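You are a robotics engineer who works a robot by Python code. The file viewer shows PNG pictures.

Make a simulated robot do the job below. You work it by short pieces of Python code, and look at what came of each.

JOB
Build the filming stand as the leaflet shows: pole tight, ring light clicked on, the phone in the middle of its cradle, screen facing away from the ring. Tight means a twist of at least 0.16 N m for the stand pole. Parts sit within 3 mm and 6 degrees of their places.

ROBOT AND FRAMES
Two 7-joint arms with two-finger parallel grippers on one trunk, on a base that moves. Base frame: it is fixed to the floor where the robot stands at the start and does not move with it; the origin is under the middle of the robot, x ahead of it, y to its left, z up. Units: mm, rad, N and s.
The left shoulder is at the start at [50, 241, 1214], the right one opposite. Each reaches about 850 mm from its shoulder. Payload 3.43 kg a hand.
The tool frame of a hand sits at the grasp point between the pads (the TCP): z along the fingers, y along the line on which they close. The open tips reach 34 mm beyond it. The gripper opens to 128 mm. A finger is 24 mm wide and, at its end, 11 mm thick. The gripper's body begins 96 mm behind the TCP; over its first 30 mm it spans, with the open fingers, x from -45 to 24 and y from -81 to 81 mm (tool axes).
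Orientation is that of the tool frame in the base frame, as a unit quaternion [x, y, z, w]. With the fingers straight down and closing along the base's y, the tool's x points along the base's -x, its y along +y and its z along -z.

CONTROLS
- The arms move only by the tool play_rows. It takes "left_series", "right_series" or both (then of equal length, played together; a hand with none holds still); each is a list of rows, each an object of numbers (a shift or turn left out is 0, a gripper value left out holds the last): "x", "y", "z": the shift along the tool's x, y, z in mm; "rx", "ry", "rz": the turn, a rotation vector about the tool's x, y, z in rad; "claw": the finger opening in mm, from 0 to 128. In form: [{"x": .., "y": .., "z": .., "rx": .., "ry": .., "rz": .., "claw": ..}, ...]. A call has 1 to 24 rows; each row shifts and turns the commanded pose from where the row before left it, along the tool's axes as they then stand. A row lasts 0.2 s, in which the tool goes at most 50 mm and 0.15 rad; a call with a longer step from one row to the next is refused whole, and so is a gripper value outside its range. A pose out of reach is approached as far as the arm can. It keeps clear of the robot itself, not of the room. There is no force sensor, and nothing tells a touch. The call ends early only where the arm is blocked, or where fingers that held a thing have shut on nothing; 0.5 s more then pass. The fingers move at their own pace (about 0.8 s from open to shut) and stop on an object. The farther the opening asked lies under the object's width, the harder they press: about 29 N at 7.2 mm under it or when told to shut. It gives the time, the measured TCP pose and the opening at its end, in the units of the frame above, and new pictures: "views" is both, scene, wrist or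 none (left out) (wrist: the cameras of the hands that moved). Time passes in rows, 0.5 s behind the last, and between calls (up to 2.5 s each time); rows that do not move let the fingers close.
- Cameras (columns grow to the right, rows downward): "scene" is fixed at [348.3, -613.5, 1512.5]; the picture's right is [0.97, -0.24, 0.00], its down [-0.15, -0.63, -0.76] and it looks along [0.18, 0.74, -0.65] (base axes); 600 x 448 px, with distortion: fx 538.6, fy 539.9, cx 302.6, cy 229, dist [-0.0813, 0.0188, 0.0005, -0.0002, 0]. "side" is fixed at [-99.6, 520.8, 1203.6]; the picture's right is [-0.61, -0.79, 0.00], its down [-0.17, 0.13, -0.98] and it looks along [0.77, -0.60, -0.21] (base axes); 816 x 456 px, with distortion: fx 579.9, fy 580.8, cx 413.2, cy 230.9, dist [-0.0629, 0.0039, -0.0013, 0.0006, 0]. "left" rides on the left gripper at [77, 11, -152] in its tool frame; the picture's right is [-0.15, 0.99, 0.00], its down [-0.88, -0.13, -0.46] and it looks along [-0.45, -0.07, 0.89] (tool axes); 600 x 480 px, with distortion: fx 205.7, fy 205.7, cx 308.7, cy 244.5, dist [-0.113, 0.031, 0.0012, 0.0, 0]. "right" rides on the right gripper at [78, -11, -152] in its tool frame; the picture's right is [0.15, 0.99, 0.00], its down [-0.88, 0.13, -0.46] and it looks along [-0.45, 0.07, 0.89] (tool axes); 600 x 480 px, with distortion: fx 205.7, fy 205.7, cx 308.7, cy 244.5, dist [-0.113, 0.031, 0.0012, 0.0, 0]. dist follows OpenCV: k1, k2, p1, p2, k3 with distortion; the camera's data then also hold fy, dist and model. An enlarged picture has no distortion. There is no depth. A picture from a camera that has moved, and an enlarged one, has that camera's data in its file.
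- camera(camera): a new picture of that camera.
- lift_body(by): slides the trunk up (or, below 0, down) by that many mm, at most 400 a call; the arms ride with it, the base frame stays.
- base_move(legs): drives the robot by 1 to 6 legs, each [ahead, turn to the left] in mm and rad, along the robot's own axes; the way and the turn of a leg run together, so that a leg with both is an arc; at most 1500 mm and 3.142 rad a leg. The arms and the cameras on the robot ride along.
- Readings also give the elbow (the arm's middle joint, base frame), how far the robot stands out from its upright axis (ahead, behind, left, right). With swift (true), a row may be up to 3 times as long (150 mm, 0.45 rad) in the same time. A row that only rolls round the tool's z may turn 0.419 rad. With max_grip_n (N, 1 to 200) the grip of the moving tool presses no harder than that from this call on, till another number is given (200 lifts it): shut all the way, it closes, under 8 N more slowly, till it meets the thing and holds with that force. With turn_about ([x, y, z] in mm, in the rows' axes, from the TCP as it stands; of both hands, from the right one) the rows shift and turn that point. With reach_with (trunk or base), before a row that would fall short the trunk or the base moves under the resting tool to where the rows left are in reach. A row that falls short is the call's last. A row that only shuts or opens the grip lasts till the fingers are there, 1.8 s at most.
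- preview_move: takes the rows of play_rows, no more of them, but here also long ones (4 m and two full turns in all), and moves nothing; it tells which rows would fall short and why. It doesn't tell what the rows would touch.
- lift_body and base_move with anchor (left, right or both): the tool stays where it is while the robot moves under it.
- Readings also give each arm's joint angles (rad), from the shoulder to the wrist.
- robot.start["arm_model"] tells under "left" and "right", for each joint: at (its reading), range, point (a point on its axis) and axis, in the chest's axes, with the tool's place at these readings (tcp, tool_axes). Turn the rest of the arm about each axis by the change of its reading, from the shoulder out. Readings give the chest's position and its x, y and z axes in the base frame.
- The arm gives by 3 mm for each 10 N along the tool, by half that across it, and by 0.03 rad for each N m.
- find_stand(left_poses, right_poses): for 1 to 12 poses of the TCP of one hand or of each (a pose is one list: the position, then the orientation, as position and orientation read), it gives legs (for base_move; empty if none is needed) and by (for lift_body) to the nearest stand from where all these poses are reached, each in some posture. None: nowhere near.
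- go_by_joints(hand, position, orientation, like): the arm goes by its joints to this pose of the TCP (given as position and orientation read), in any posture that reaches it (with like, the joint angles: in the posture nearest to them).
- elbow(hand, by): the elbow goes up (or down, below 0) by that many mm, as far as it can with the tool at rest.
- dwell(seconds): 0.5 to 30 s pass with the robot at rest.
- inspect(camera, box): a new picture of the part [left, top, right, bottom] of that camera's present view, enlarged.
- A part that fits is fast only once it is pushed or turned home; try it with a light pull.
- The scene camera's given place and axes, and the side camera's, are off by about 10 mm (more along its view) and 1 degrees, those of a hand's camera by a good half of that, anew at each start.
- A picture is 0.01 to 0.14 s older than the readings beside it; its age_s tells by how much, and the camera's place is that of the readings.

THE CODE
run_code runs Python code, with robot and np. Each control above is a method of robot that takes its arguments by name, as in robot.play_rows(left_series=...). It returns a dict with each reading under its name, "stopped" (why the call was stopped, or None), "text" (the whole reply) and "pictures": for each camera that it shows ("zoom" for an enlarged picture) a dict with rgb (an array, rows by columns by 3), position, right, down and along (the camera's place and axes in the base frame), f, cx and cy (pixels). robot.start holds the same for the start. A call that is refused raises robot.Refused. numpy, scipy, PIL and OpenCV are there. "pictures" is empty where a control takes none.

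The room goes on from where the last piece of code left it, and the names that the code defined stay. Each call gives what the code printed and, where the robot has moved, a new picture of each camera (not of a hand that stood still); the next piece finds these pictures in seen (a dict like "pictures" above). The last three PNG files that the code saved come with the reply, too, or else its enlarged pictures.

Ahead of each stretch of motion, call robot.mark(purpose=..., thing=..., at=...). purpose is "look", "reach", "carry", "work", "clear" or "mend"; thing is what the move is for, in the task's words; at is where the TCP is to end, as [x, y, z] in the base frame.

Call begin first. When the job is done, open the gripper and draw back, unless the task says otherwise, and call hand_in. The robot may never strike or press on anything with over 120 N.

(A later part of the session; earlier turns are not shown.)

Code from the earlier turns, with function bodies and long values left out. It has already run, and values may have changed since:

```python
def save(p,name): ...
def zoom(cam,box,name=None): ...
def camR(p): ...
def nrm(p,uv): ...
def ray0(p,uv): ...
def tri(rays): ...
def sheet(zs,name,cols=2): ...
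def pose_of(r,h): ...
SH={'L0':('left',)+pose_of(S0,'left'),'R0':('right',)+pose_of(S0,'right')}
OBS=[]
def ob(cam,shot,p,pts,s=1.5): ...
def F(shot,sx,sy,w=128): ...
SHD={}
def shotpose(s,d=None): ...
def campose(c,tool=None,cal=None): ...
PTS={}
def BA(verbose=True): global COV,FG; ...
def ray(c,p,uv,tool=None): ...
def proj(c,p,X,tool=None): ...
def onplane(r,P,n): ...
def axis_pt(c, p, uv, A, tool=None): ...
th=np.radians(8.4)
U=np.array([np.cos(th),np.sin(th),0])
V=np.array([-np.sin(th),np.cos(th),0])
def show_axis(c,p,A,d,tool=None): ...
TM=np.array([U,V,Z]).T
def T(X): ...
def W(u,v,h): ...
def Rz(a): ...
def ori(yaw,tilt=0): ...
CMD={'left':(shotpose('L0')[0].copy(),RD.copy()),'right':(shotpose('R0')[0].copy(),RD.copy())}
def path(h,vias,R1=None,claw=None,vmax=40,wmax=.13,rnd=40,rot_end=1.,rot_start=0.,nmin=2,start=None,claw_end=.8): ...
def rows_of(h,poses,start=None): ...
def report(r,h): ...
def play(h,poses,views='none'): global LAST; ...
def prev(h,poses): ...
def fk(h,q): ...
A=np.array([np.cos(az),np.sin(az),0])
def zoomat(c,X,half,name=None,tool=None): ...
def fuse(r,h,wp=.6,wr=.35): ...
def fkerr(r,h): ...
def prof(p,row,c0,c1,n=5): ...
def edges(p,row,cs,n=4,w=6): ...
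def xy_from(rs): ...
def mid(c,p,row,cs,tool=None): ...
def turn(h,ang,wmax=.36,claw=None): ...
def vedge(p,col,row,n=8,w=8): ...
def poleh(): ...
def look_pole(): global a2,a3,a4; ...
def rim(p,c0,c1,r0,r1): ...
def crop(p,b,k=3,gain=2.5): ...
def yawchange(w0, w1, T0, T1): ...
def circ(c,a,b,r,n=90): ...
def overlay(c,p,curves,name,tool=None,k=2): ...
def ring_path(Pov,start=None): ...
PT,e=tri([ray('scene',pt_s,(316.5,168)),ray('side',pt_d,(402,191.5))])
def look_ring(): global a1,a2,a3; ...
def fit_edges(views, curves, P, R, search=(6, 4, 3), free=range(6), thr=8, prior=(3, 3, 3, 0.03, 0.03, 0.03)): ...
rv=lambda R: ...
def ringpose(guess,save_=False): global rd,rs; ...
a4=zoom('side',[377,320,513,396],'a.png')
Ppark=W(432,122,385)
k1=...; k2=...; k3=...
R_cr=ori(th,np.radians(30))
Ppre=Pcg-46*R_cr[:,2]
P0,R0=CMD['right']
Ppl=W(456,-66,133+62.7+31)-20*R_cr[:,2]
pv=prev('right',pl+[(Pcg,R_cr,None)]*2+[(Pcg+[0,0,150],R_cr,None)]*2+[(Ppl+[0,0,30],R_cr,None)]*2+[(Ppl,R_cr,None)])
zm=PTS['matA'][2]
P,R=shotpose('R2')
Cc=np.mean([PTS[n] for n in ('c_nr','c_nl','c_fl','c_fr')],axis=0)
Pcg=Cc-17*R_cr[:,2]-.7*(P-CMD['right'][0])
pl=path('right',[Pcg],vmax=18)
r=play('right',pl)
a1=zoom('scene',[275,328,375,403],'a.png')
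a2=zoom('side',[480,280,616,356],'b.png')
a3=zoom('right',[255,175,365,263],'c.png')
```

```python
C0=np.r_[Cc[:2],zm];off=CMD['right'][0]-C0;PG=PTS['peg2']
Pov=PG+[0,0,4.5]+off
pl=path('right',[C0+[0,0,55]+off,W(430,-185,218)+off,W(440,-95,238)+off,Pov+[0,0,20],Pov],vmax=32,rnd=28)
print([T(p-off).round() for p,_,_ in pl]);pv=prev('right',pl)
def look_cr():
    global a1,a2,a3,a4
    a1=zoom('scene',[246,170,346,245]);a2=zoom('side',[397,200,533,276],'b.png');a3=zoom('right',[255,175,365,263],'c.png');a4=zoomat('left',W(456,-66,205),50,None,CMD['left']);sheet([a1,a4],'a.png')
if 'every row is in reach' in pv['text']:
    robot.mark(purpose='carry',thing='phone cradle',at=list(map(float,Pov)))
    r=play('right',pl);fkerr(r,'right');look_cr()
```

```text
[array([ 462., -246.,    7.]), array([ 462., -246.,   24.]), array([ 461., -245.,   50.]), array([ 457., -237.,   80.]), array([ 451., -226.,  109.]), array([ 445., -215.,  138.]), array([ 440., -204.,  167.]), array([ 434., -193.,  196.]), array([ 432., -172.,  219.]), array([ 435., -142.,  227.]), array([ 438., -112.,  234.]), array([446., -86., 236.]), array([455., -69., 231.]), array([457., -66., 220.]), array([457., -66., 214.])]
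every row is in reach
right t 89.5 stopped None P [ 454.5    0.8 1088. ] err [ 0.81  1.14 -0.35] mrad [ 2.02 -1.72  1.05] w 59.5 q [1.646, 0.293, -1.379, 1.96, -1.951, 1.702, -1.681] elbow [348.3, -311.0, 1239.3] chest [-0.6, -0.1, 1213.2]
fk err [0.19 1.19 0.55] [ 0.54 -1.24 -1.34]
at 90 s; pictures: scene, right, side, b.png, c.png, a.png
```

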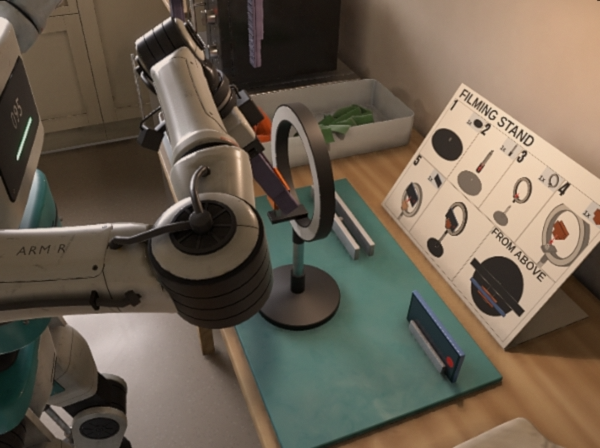

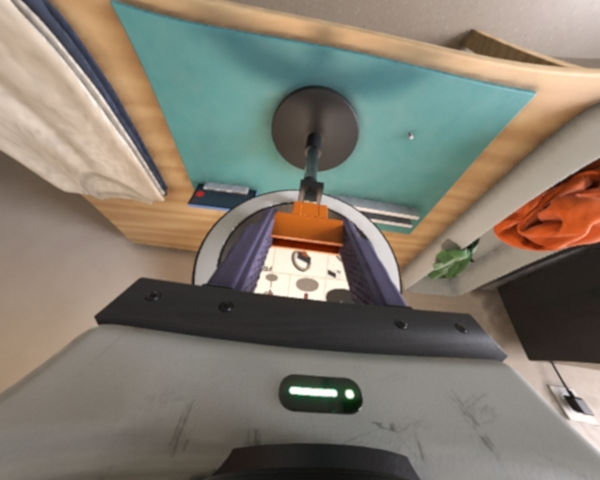

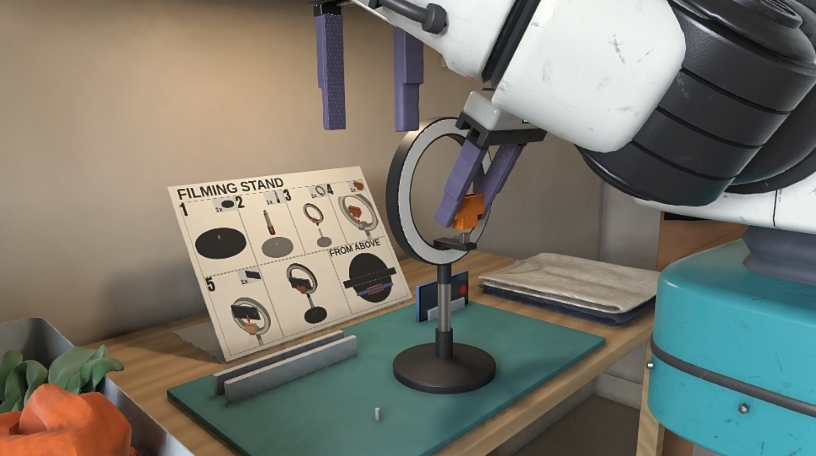

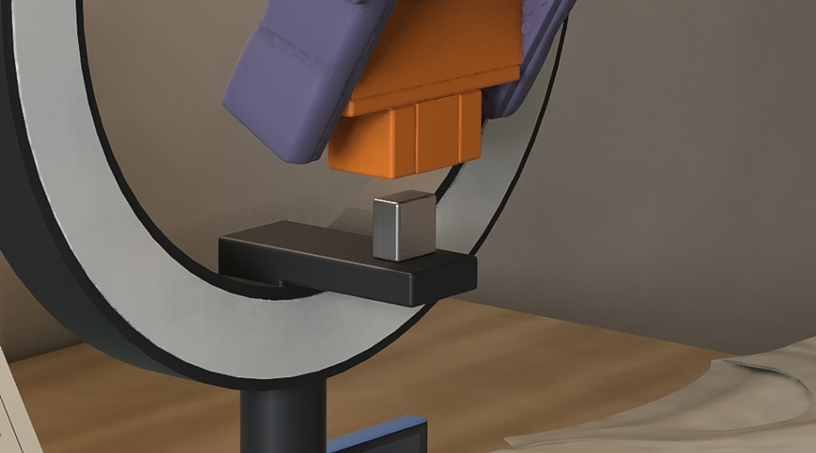

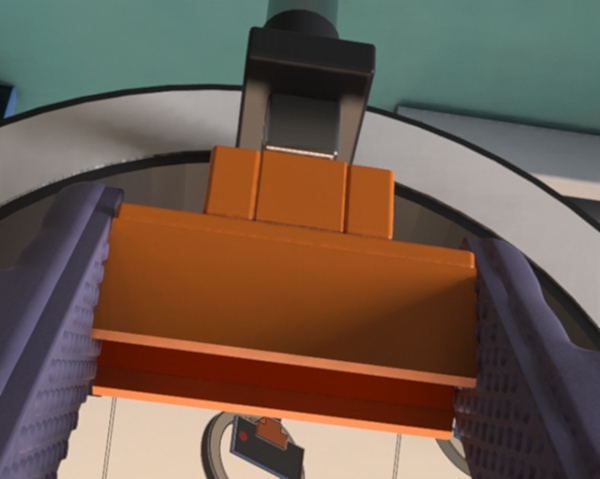

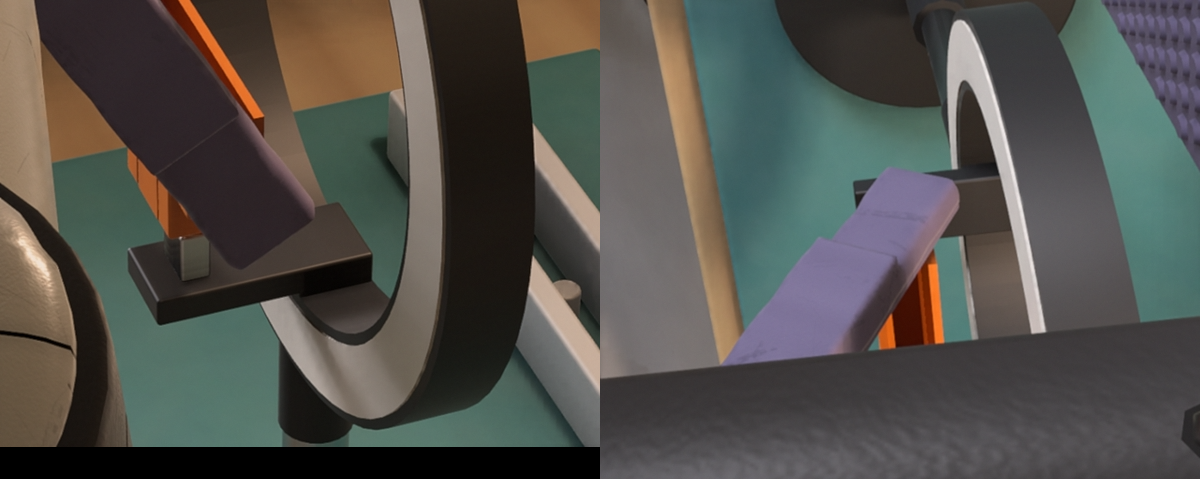

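```python
RT=fuse(r,'right',.85,.8);ug=T(PG)[0]
pg=[T(onplane(ray('right',a3,uv,RT),W(ug-4,0,0),U)) for uv in [(264.5,147.5),(336.5,156.5),(272,93),(339.5,101)]]
ck=[T(onplane(ray('right',a3,uv,RT),W(ug-9.3,0,0),U)) for uv in [(213,145),(394.5,170.5),(262,151),(346,163),(255.5,219),(344.5,232)]]
print(np.array(pg),np.array(ck),np.mean(pg,0),np.mean(ck,0))
print('corner fr',T(tri([ray('scene',a1,(166,239)),ray('side',a2,(481.5,158))])[0]),'corner fl',T(tri([ray('scene',a1,(129,170)),ray('side',a2,(395,180))])[0]))
print('peg fr',T(tri([ray('scene',a1,(180.5,282)),ray('side',a2,(436,252))])[0]))
print(edges(a2,140,[328,481]),edges(a2,225,[373,436]))
```

```text
[[452.64 -72.67 210.61]
 [452.64 -59.61 210.28]
 [452.64 -72.44 196.44]
 [452.64 -59.72 195.94]] [[447.34 -81.62 217.03]
 [447.34 -49.97 216.92]
 [447.34 -73.17 216.79]
 [447.34 -58.51 216.79]
 [447.34 -72.94 232.25]
 [447.34 -58.1  232.4 ]] [452.64 -66.11 203.32] [447.34 -65.72 222.03]
corner fr [446.4  -80.87 216.93] corner fl [447.11 -50.89 216.64]
peg fr [452.77 -72.74 195.74]
[327.73 480.49] [373.29 435.55]
at 90 s; pictures: none, as the robot has not moved
```

```python
P0,R0=CMD['right'];d=.3*U-.35*V
robot.mark(purpose='carry',thing='phone cradle',at=list(map(float,P0+d+[0,0,-21.5])))
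Pseat=P0+d+[0,0,-21.5]
pl=[(P0+d+[0,0,-z],R0,None) for z in (1.5,4,6.5,9,11.5,13.5,14.5)]
r=play('right',pl);fkerr(r,'right');look_cr()
```

```text
right t 91.3 stopped None P [ 456.8   -0.7 1073. ] err [ 2.76 -0.06 -0.85] mrad [ 2.39  0.24 -0.84] w 59.5 q [1.62, 0.304, -1.403, 1.97, -1.981, 1.679, -1.676] elbow [349.6, -313.8, 1229.4] chest [-0.7, 0.1, 1213.2]
fk err [ 1.48 -0.08 -0.07] [ 2.93  1.44 -1.61]
at 91 s; pictures: scene, right, side, b.png, c.png, a.png
```

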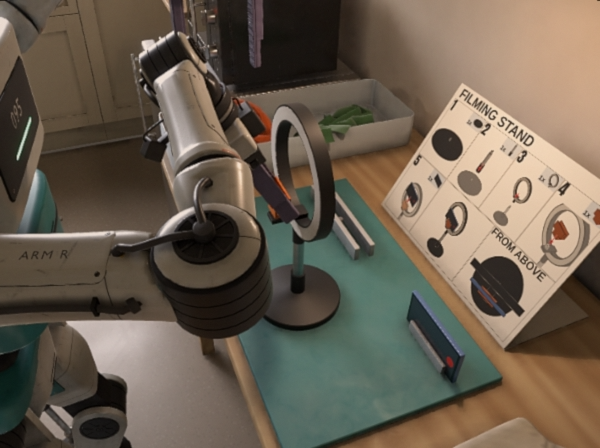

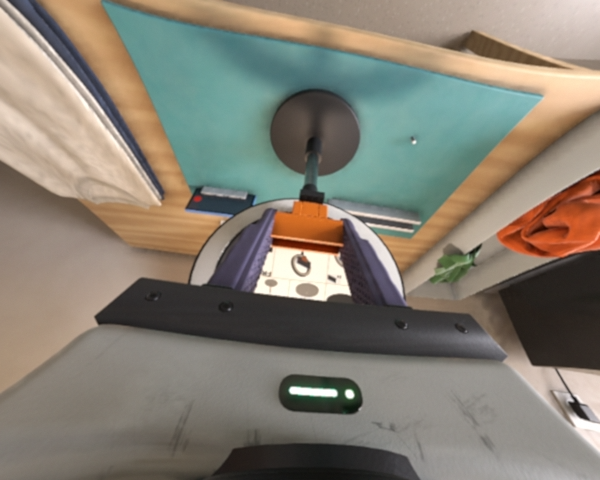

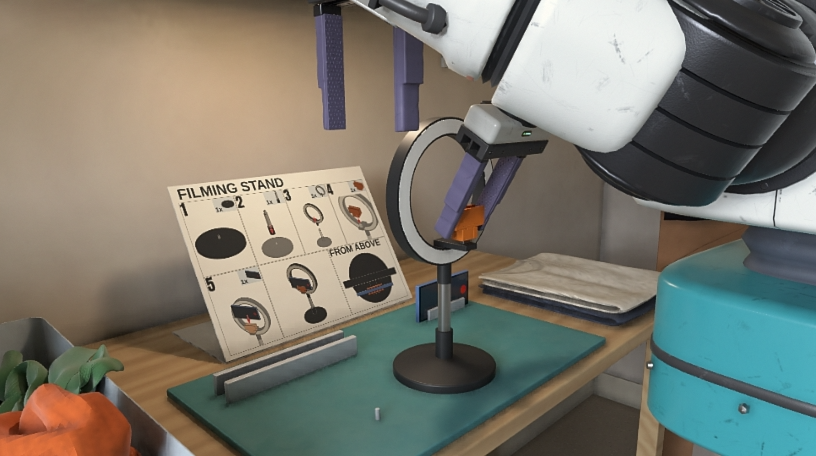

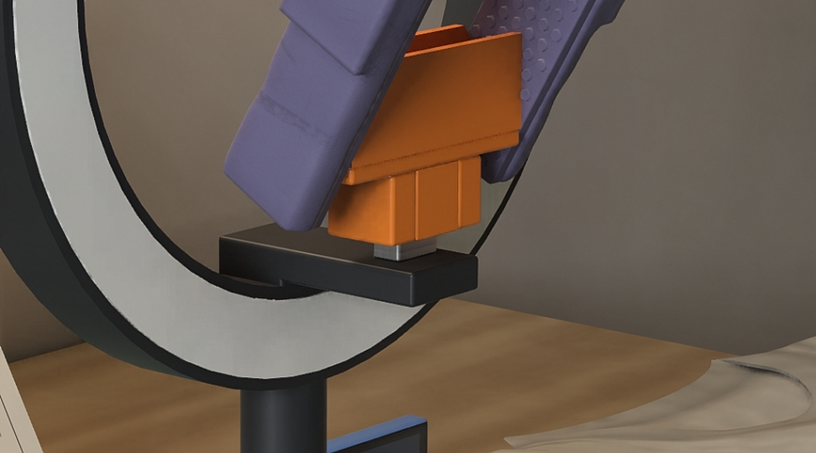

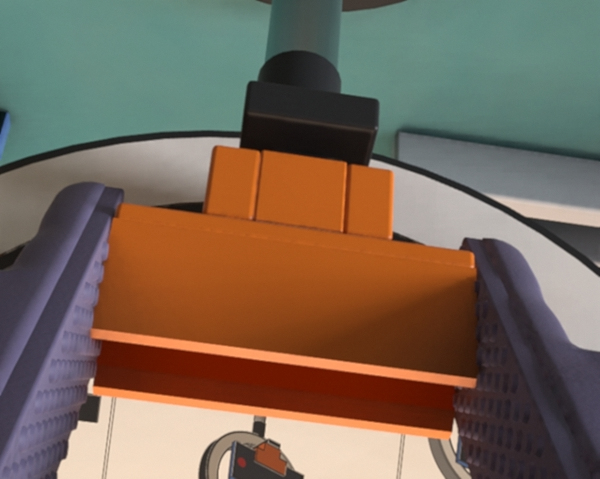

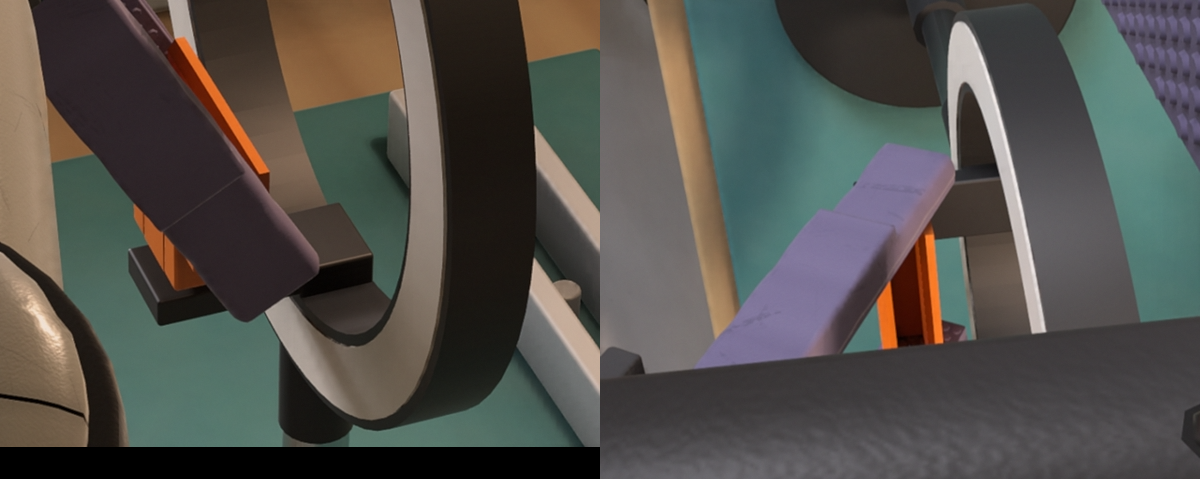

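```python
P0,R0=CMD['right'];Pseat=P0+.5*V-.5*U+[0,0,-6.5];Ppress=Pseat+1.1*U+[0,0,-4.6]
robot.mark(purpose='work',thing='phone cradle',at=list(map(float,Ppress)))
r=play('right',path('right',[Pseat,Ppress],vmax=3));fkerr(r,'right');look_cr()
```

```text
right t 92.6 stopped None P [ 454.2   -0.1 1067.4] err [-0.36 -0.04  4.65] mrad [ 1.26 -3.71 -3.36] w 59.5 q [1.611, 0.3, -1.417, 1.974, -2.0, 1.674, -1.667] elbow [351.4, -311.7, 1227.4] chest [-0.8, -0.3, 1212.7]
fk err [0.93 0.42 4.16] [-0.1  -3.92 -2.28]
at 93 s; pictures: scene, right, side, b.png, c.png, a.png
```

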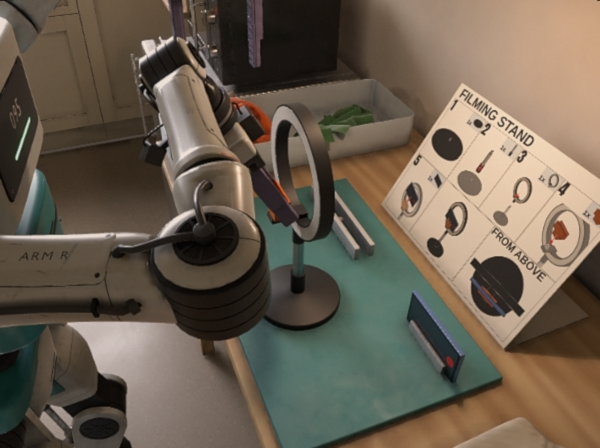

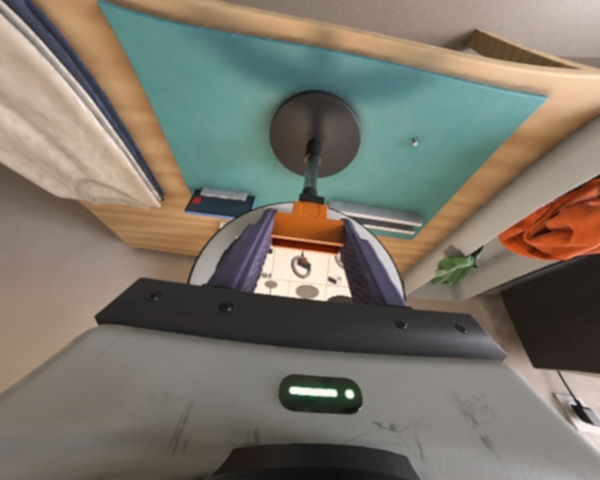

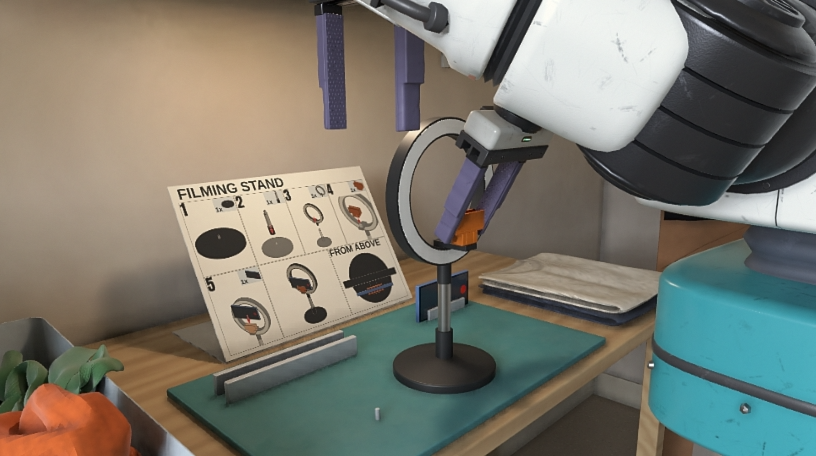

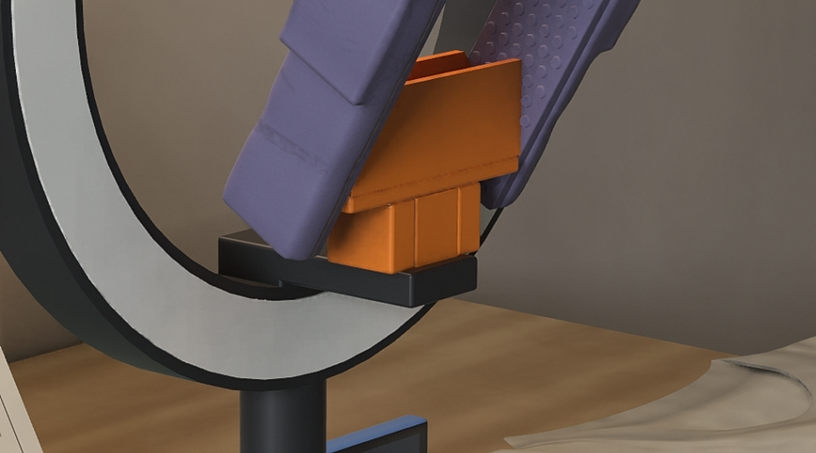

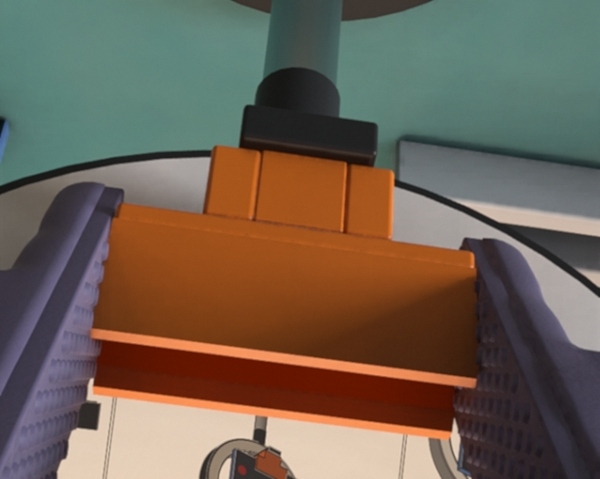

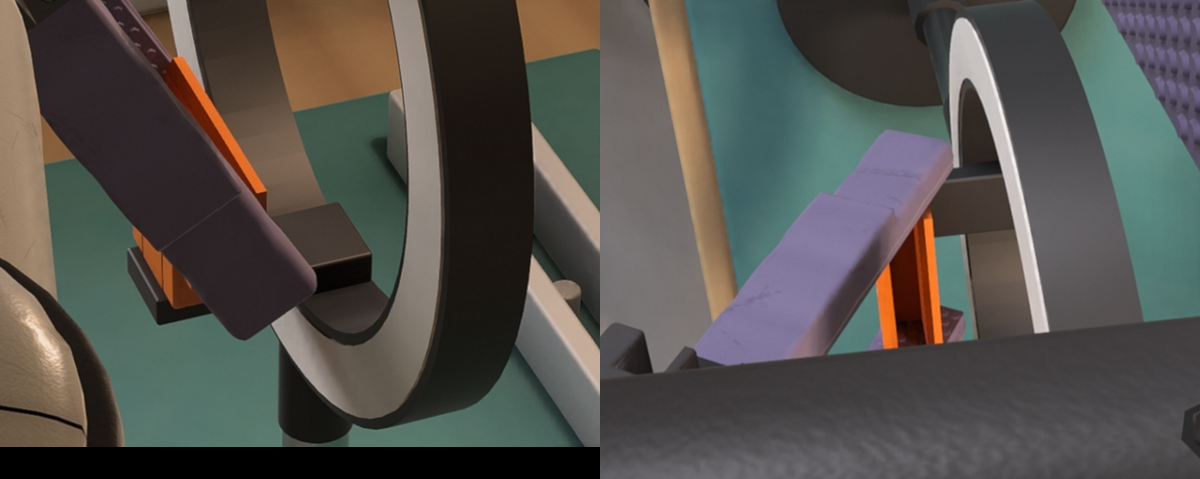

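```python
s1=a2;Ppull=Pseat-.3*U+[0,0,1.6]
robot.mark(purpose='work',thing='phone cradle',at=list(map(float,Ppull)))
r=play('right',path('right',[Ppull],vmax=2.5));fkerr(r,'right');look_cr()
for p in (s1,a2): print(vedge(p,370,267,n=4),vedge(p,385,297,n=4),vedge(p,500,60,n=4))
```

```text
right t 93.7 stopped None P [ 455.1    0.2 1068.5] err [ 1.93  0.46 -0.45] mrad [ 0.61 -1.82 -1.39] w 59.5 q [1.614, 0.302, -1.414, 1.976, -1.991, 1.674, -1.667] elbow [354.5, -314.8, 1228.6] chest [-0.5, 0.1, 1211.8]
fk err [ 0.93  0.4  -1.73] [ 1.66  0.75 -0.95]
269.6260105364682 302.66243112498523 63.775146118302274
265.83305136232696 302.0215899795218 57.147883596128715
at 94 s; pictures: scene, side, b.png, c.png, a.png
```

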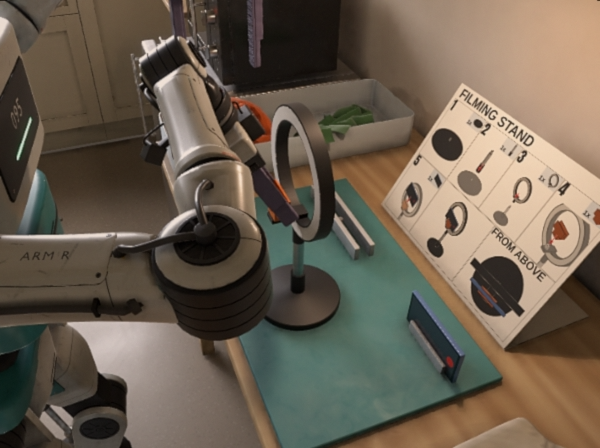

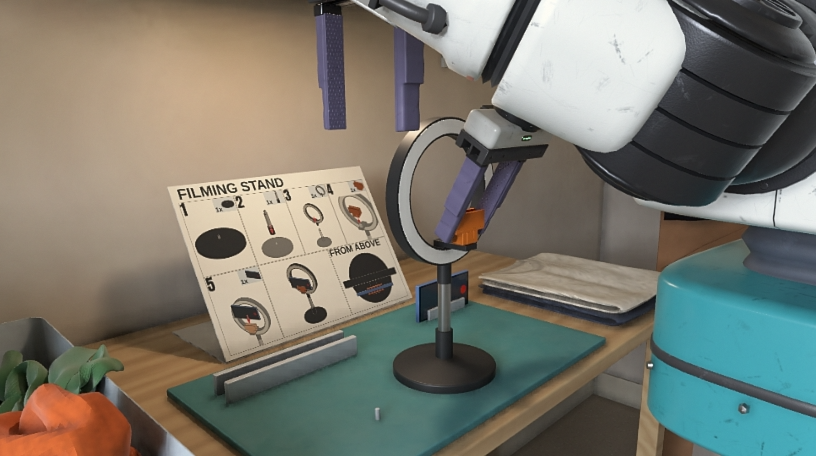

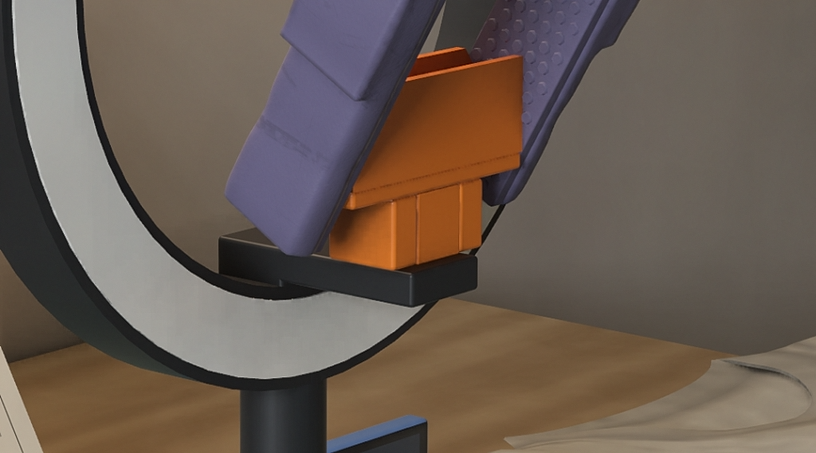

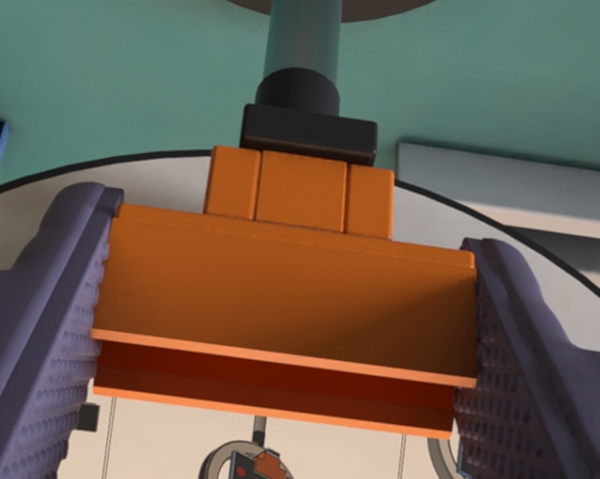

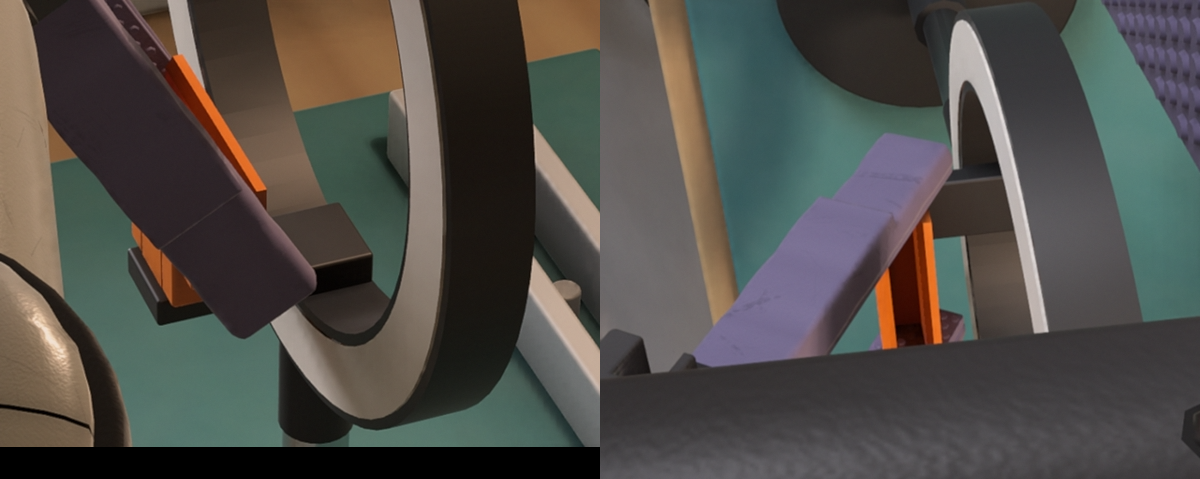

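```python
s2=a2;P1=Pseat+[0,0,4.2]+.3*V
robot.mark(purpose='work',thing='phone cradle',at=list(map(float,P1)))
r=play('right',path('right',[P1],vmax=2));fkerr(r,'right');look_cr()
for p,rw in ((k2,267),(s1,267),(s2,267),(a2,257)): print(vedge(p,370,rw,n=4),vedge(p,385,299,n=4),vedge(p,450,294,n=4),edges(p,275,[477]),edges(p,255,[218]))
```

```text
right t 94.5 stopped None P [ 454.5   -0.1 1071.4] err [ 1.07 -0.18 -0.15] mrad [ 0.61 -1.82 -1.39] w 59.5 q [1.62, 0.302, -1.408, 1.974, -1.984, 1.677, -1.67] elbow [350.7, -314.9, 1229.1] chest [-0.5, 0.1, 1211.9]
fk err [ 0.91  0.06 -0.53] [ 2.7  -0.15 -0.56]
266.24336326418273 302.19395178443017 296.51264541588876 [476.82] [217.9]
269.6260105364682 302.66243112498523 296.80975209779785 [476.65] [217.81]
265.83305136232696 302.02158997952176 296.36071962142233 [477.01] [218.06]
250.4265531055052 302.03164443577396 296.3446475764792 [477.03] [218.07]
at 95 s; pictures: scene, right, side, b.png, c.png, a.png
```

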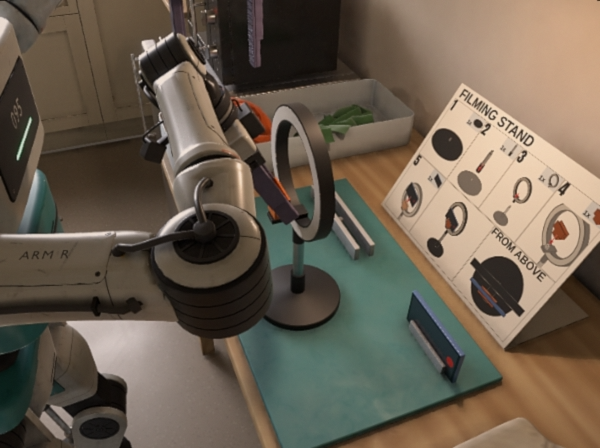

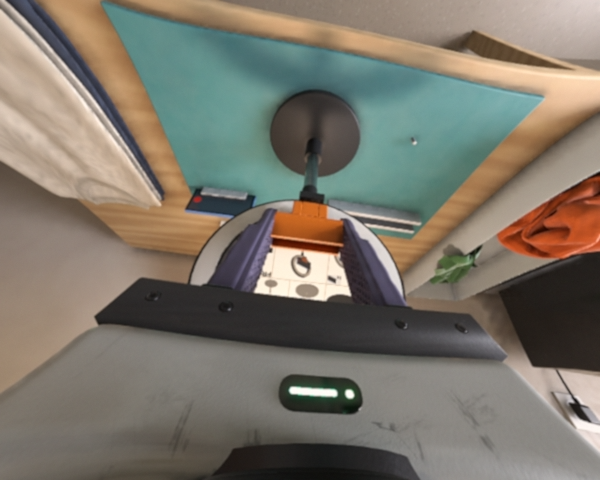

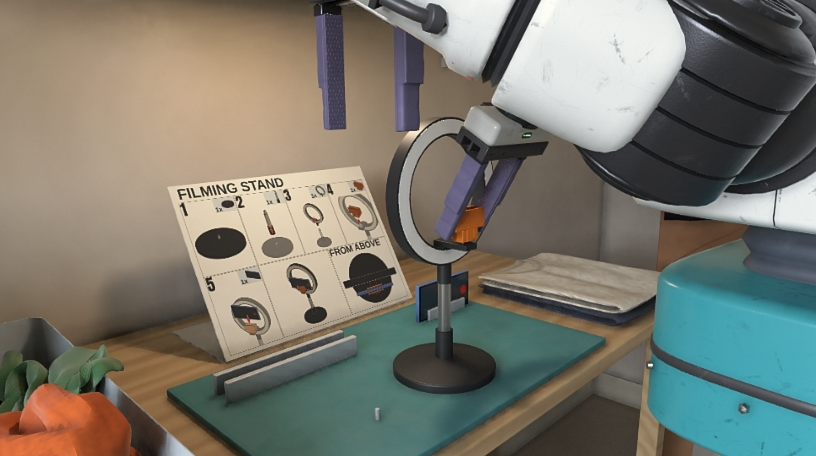

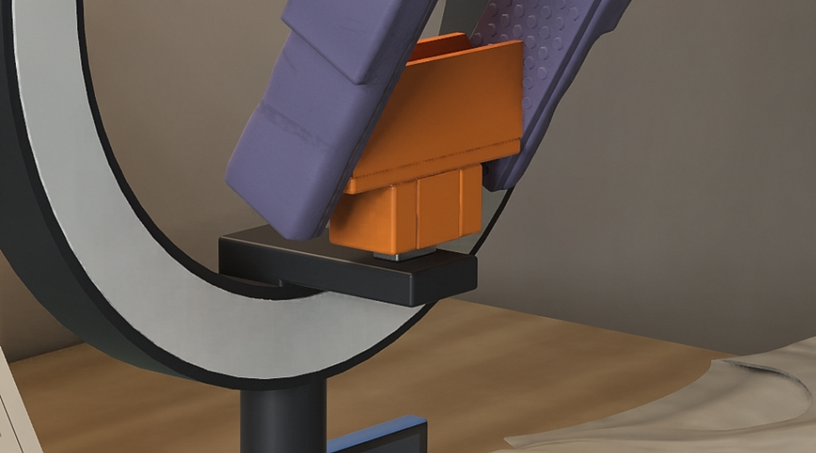

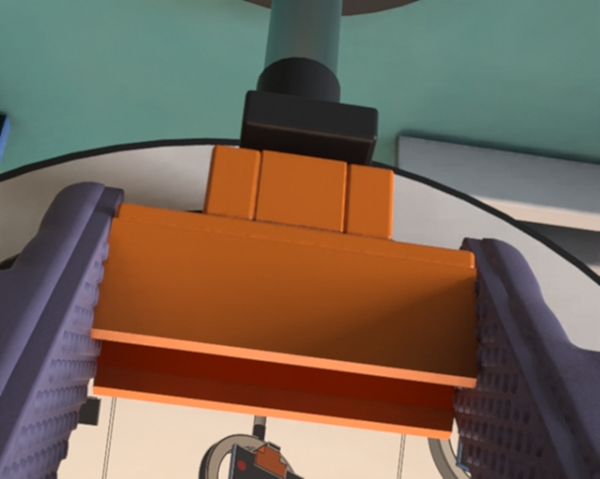

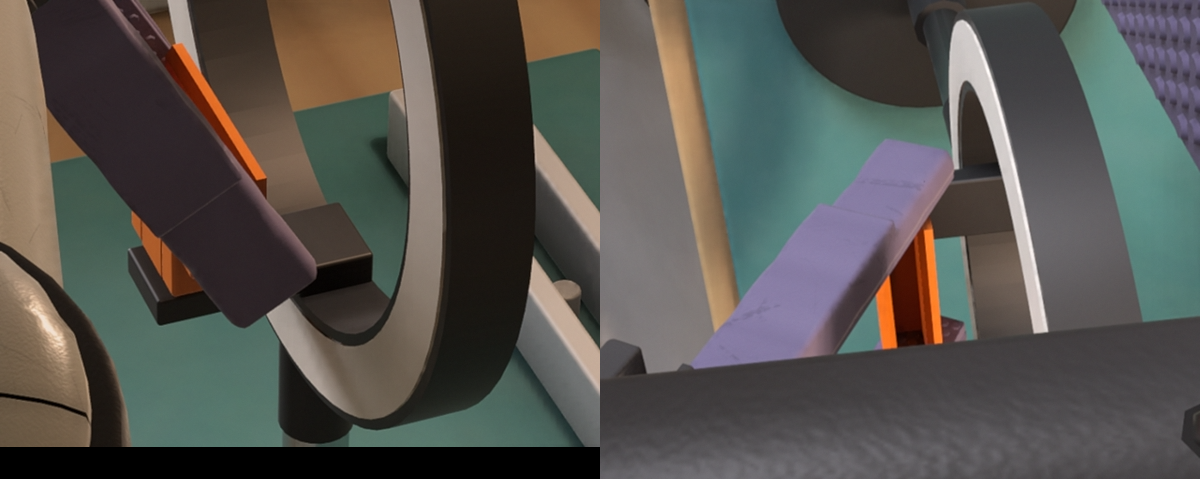

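```python
P1=Pseat+[0,0,17]+.5*V+.1*U
robot.mark(purpose='work',thing='phone cradle',at=list(map(float,P1)))
r=play('right',path('right',[P1],vmax=6));fkerr(r,'right');look_cr()
print(edges(a2,160,[328,481]),edges(a2,225,[373,436]))
```

```text
right t 95.5 stopped None P [ 454.1   -1.1 1084.1] err [ 0.6  -1.39 -0.25] mrad [ 0.61 -1.82 -1.39] w 59.5 q [1.642, 0.297, -1.388, 1.963, -1.957, 1.693, -1.679] elbow [350.9, -313.7, 1235.5] chest [-0.5, 0.1, 1211.9]
fk err [ 0.94  0.04 -0.67] [ 1.34 -0.74 -1.27]
[327.62 480.85] [373.29 435.57]
at 96 s; pictures: scene, right, side, b.png, c.png, a.png
```

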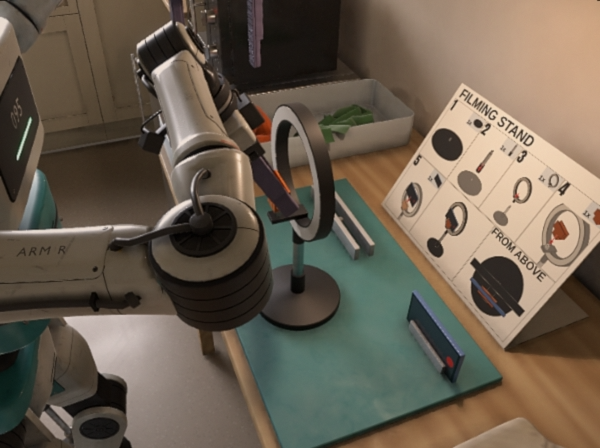

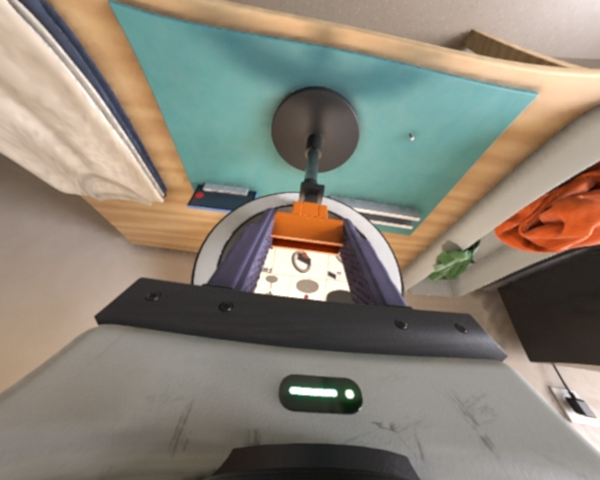

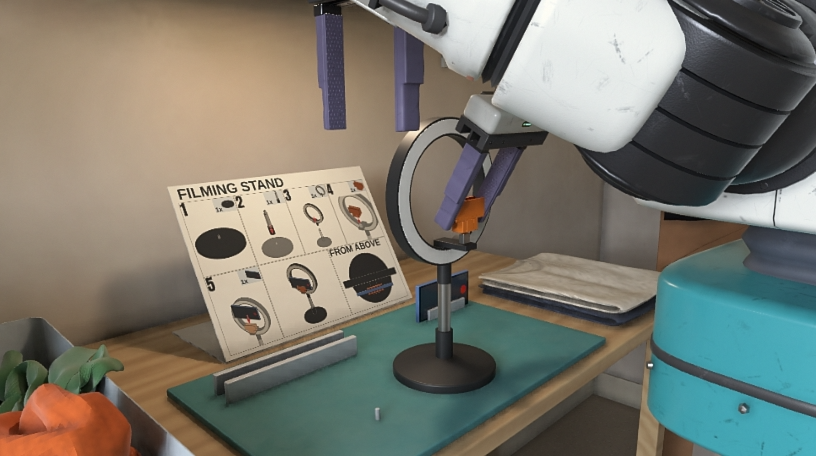

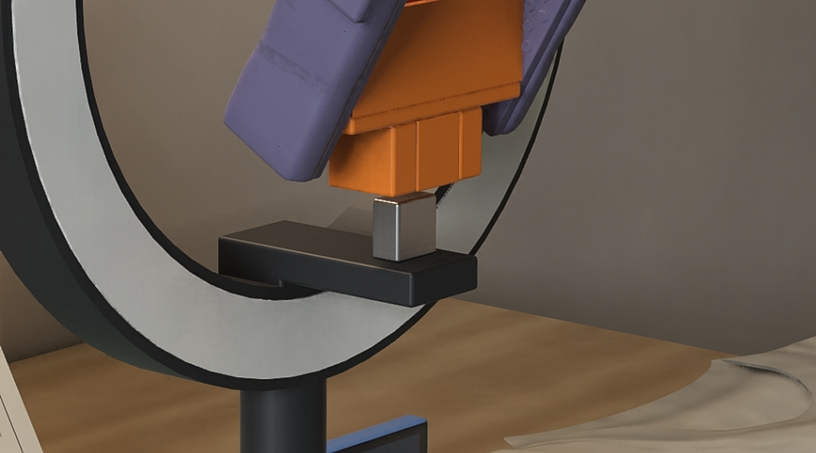

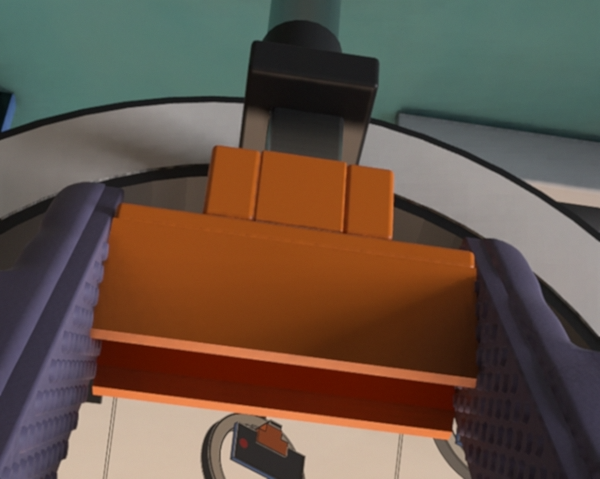

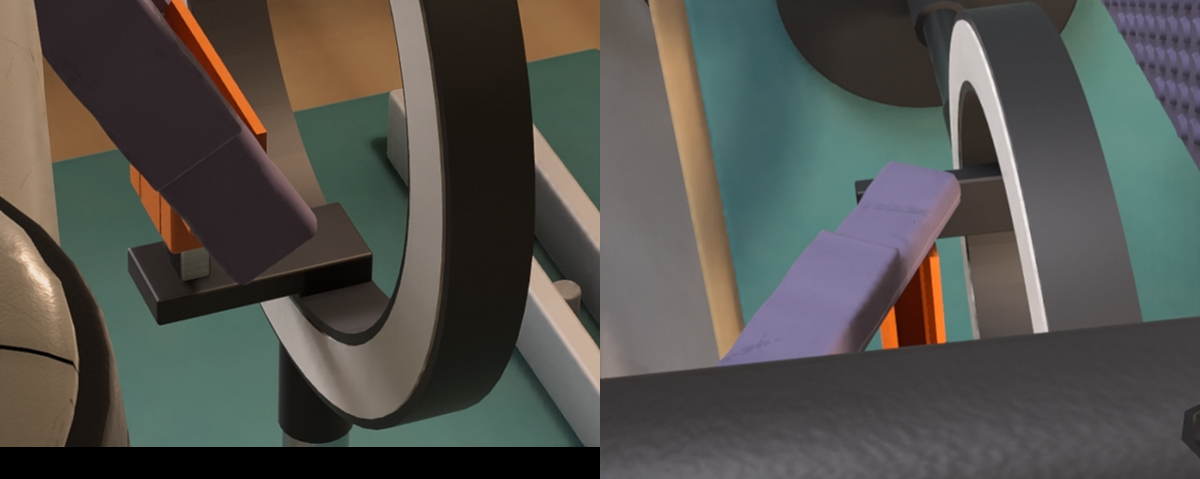

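```python
Ps2=Pseat+.6*V+.1*U;Ppress=Ps2+1.6*U+[0,0,-7]
robot.mark(purpose='work',thing='phone cradle',at=list(map(float,Ppress)))
r=play('right',path('right',[Ps2+[0,0,8]],vmax=3));fkerr(r,'right')
if r['right_position'][2]-CMD['right'][0][2]<2:
    r=play('right',path('right',[Ps2,Ppress],vmax=3.5));fkerr(r,'right')
look_cr();s1=a2
for p,rw in ((a2,267),): print(vedge(p,370,rw,n=4),vedge(p,385,299,n=4),vedge(p,450,294,n=4),edges(p,275,[477]),edges(p,255,[218]),edges(p,235,[328,480]))
```

```text
right t 96.7 stopped None P [ 454.8   -0.1 1074. ] err [ 1.32 -0.49 -1.35] mrad [ 0.61 -1.82 -1.39] w 59.5 q [1.627, 0.3, -1.405, 1.969, -1.977, 1.679, -1.674] elbow [351.6, -315.7, 1232.9] chest [-0.6, 0.1, 1211.9]
fk err [ 1.46  0.07 -1.24] [ 1.46 -0.72  0.16]
right t 98.2 stopped None P [ 453.9    0.1 1066.5] err [-1.16 -0.52  6.15] mrad [ 1.4  -5.64 -3.4 ] w 59.5 q [1.613, 0.3, -1.421, 1.974, -2.002, 1.669, -1.663] elbow [351.8, -313.3, 1227.9] chest [-1.5, -0.4, 1213.0]
fk err [0.91 0.31 6.57] [ 2.63 -6.27 -3.65]
270.72465169018625 302.8349543332939 297.06018648956865 [476.9] [217.91] [325.84 485.61]
at 98 s; pictures: scene, right, side, b.png, c.png, a.png
```

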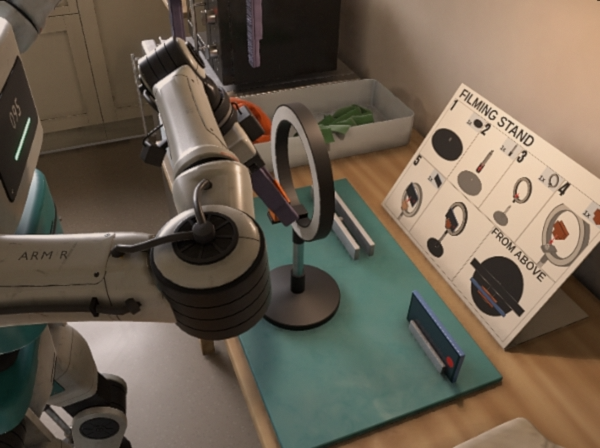

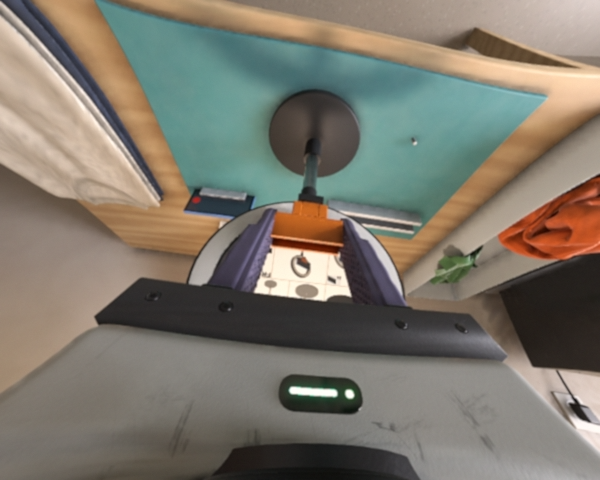

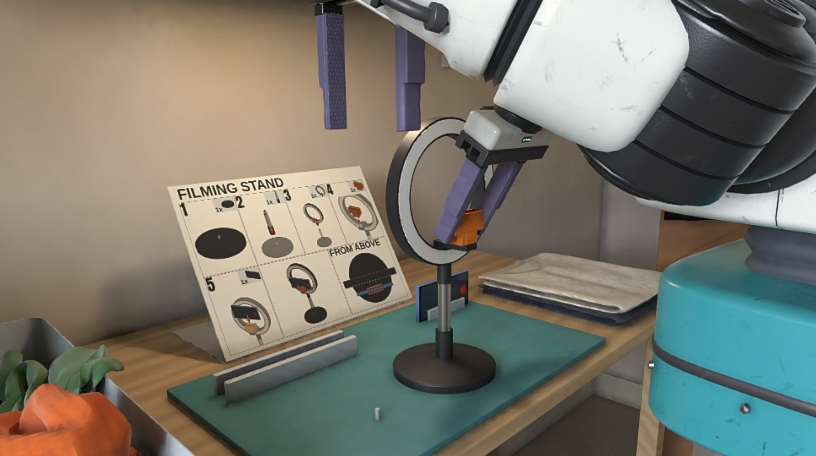

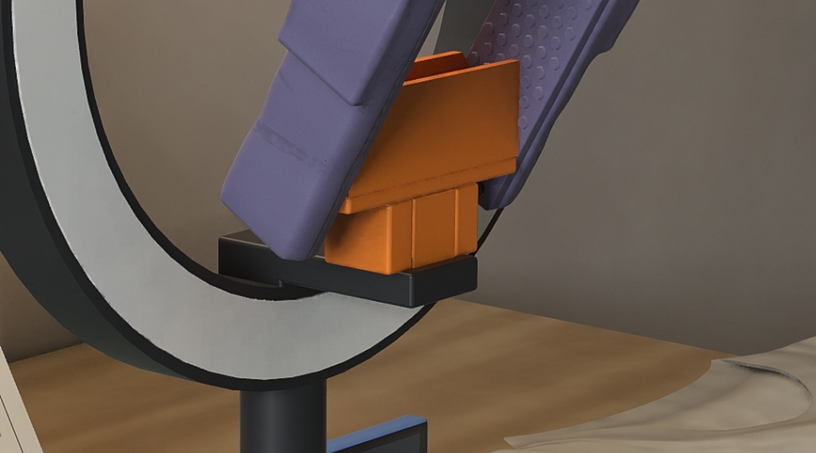

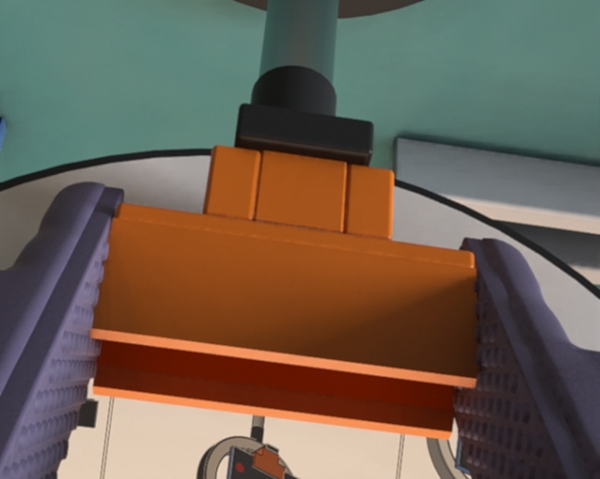

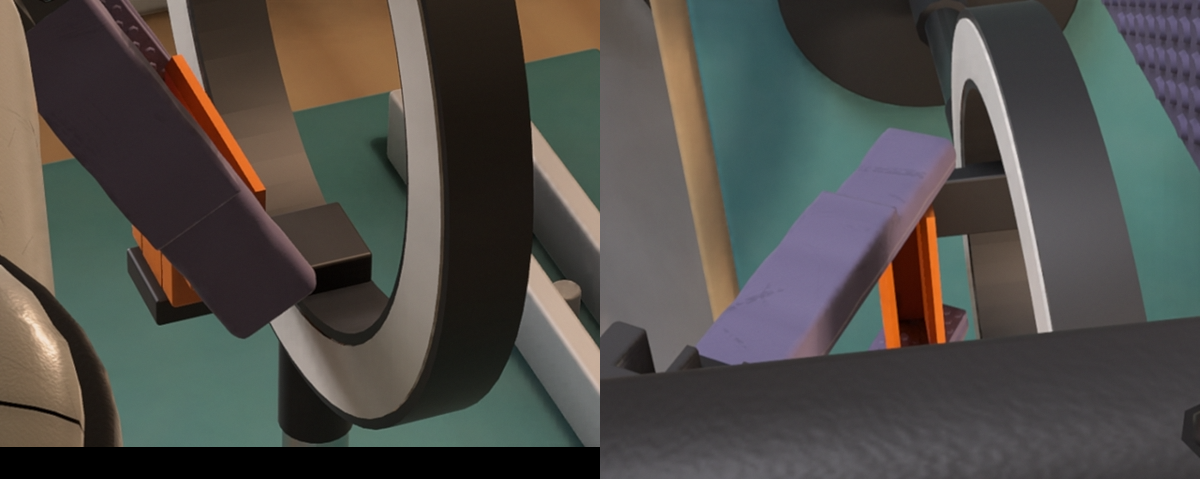

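```python
P1=Ps2+[0,0,1.2]
robot.mark(purpose='work',thing='phone cradle',at=list(map(float,P1)))
r=play('right',path('right',[P1],vmax=3.5));fkerr(r,'right');look_cr()
for p,rw in ((a2,267),): print(vedge(p,370,rw,n=4),vedge(p,385,299,n=4),vedge(p,450,294,n=4),edges(p,275,[477]),edges(p,255,[218]))
```

```text
right t 99.1 stopped None P [ 454.3    0.5 1067.3] err [ 0.82  0.11 -1.25] mrad [ 0.46  0.1  -1.36] w 59.5 q [1.618, 0.304, -1.417, 1.977, -1.99, 1.672, -1.665] elbow [350.3, -312.7, 1230.4] chest [1.1, 0.6, 1211.6]
fk err [ 1.06 -0.96 -1.05] [ 1.41 -1.31 -2.69]
265.6784172672597 301.8627418454468 296.3293366411077 [477.07] [218.22]
at 99 s; pictures: scene, side, b.png, c.png, a.png
```

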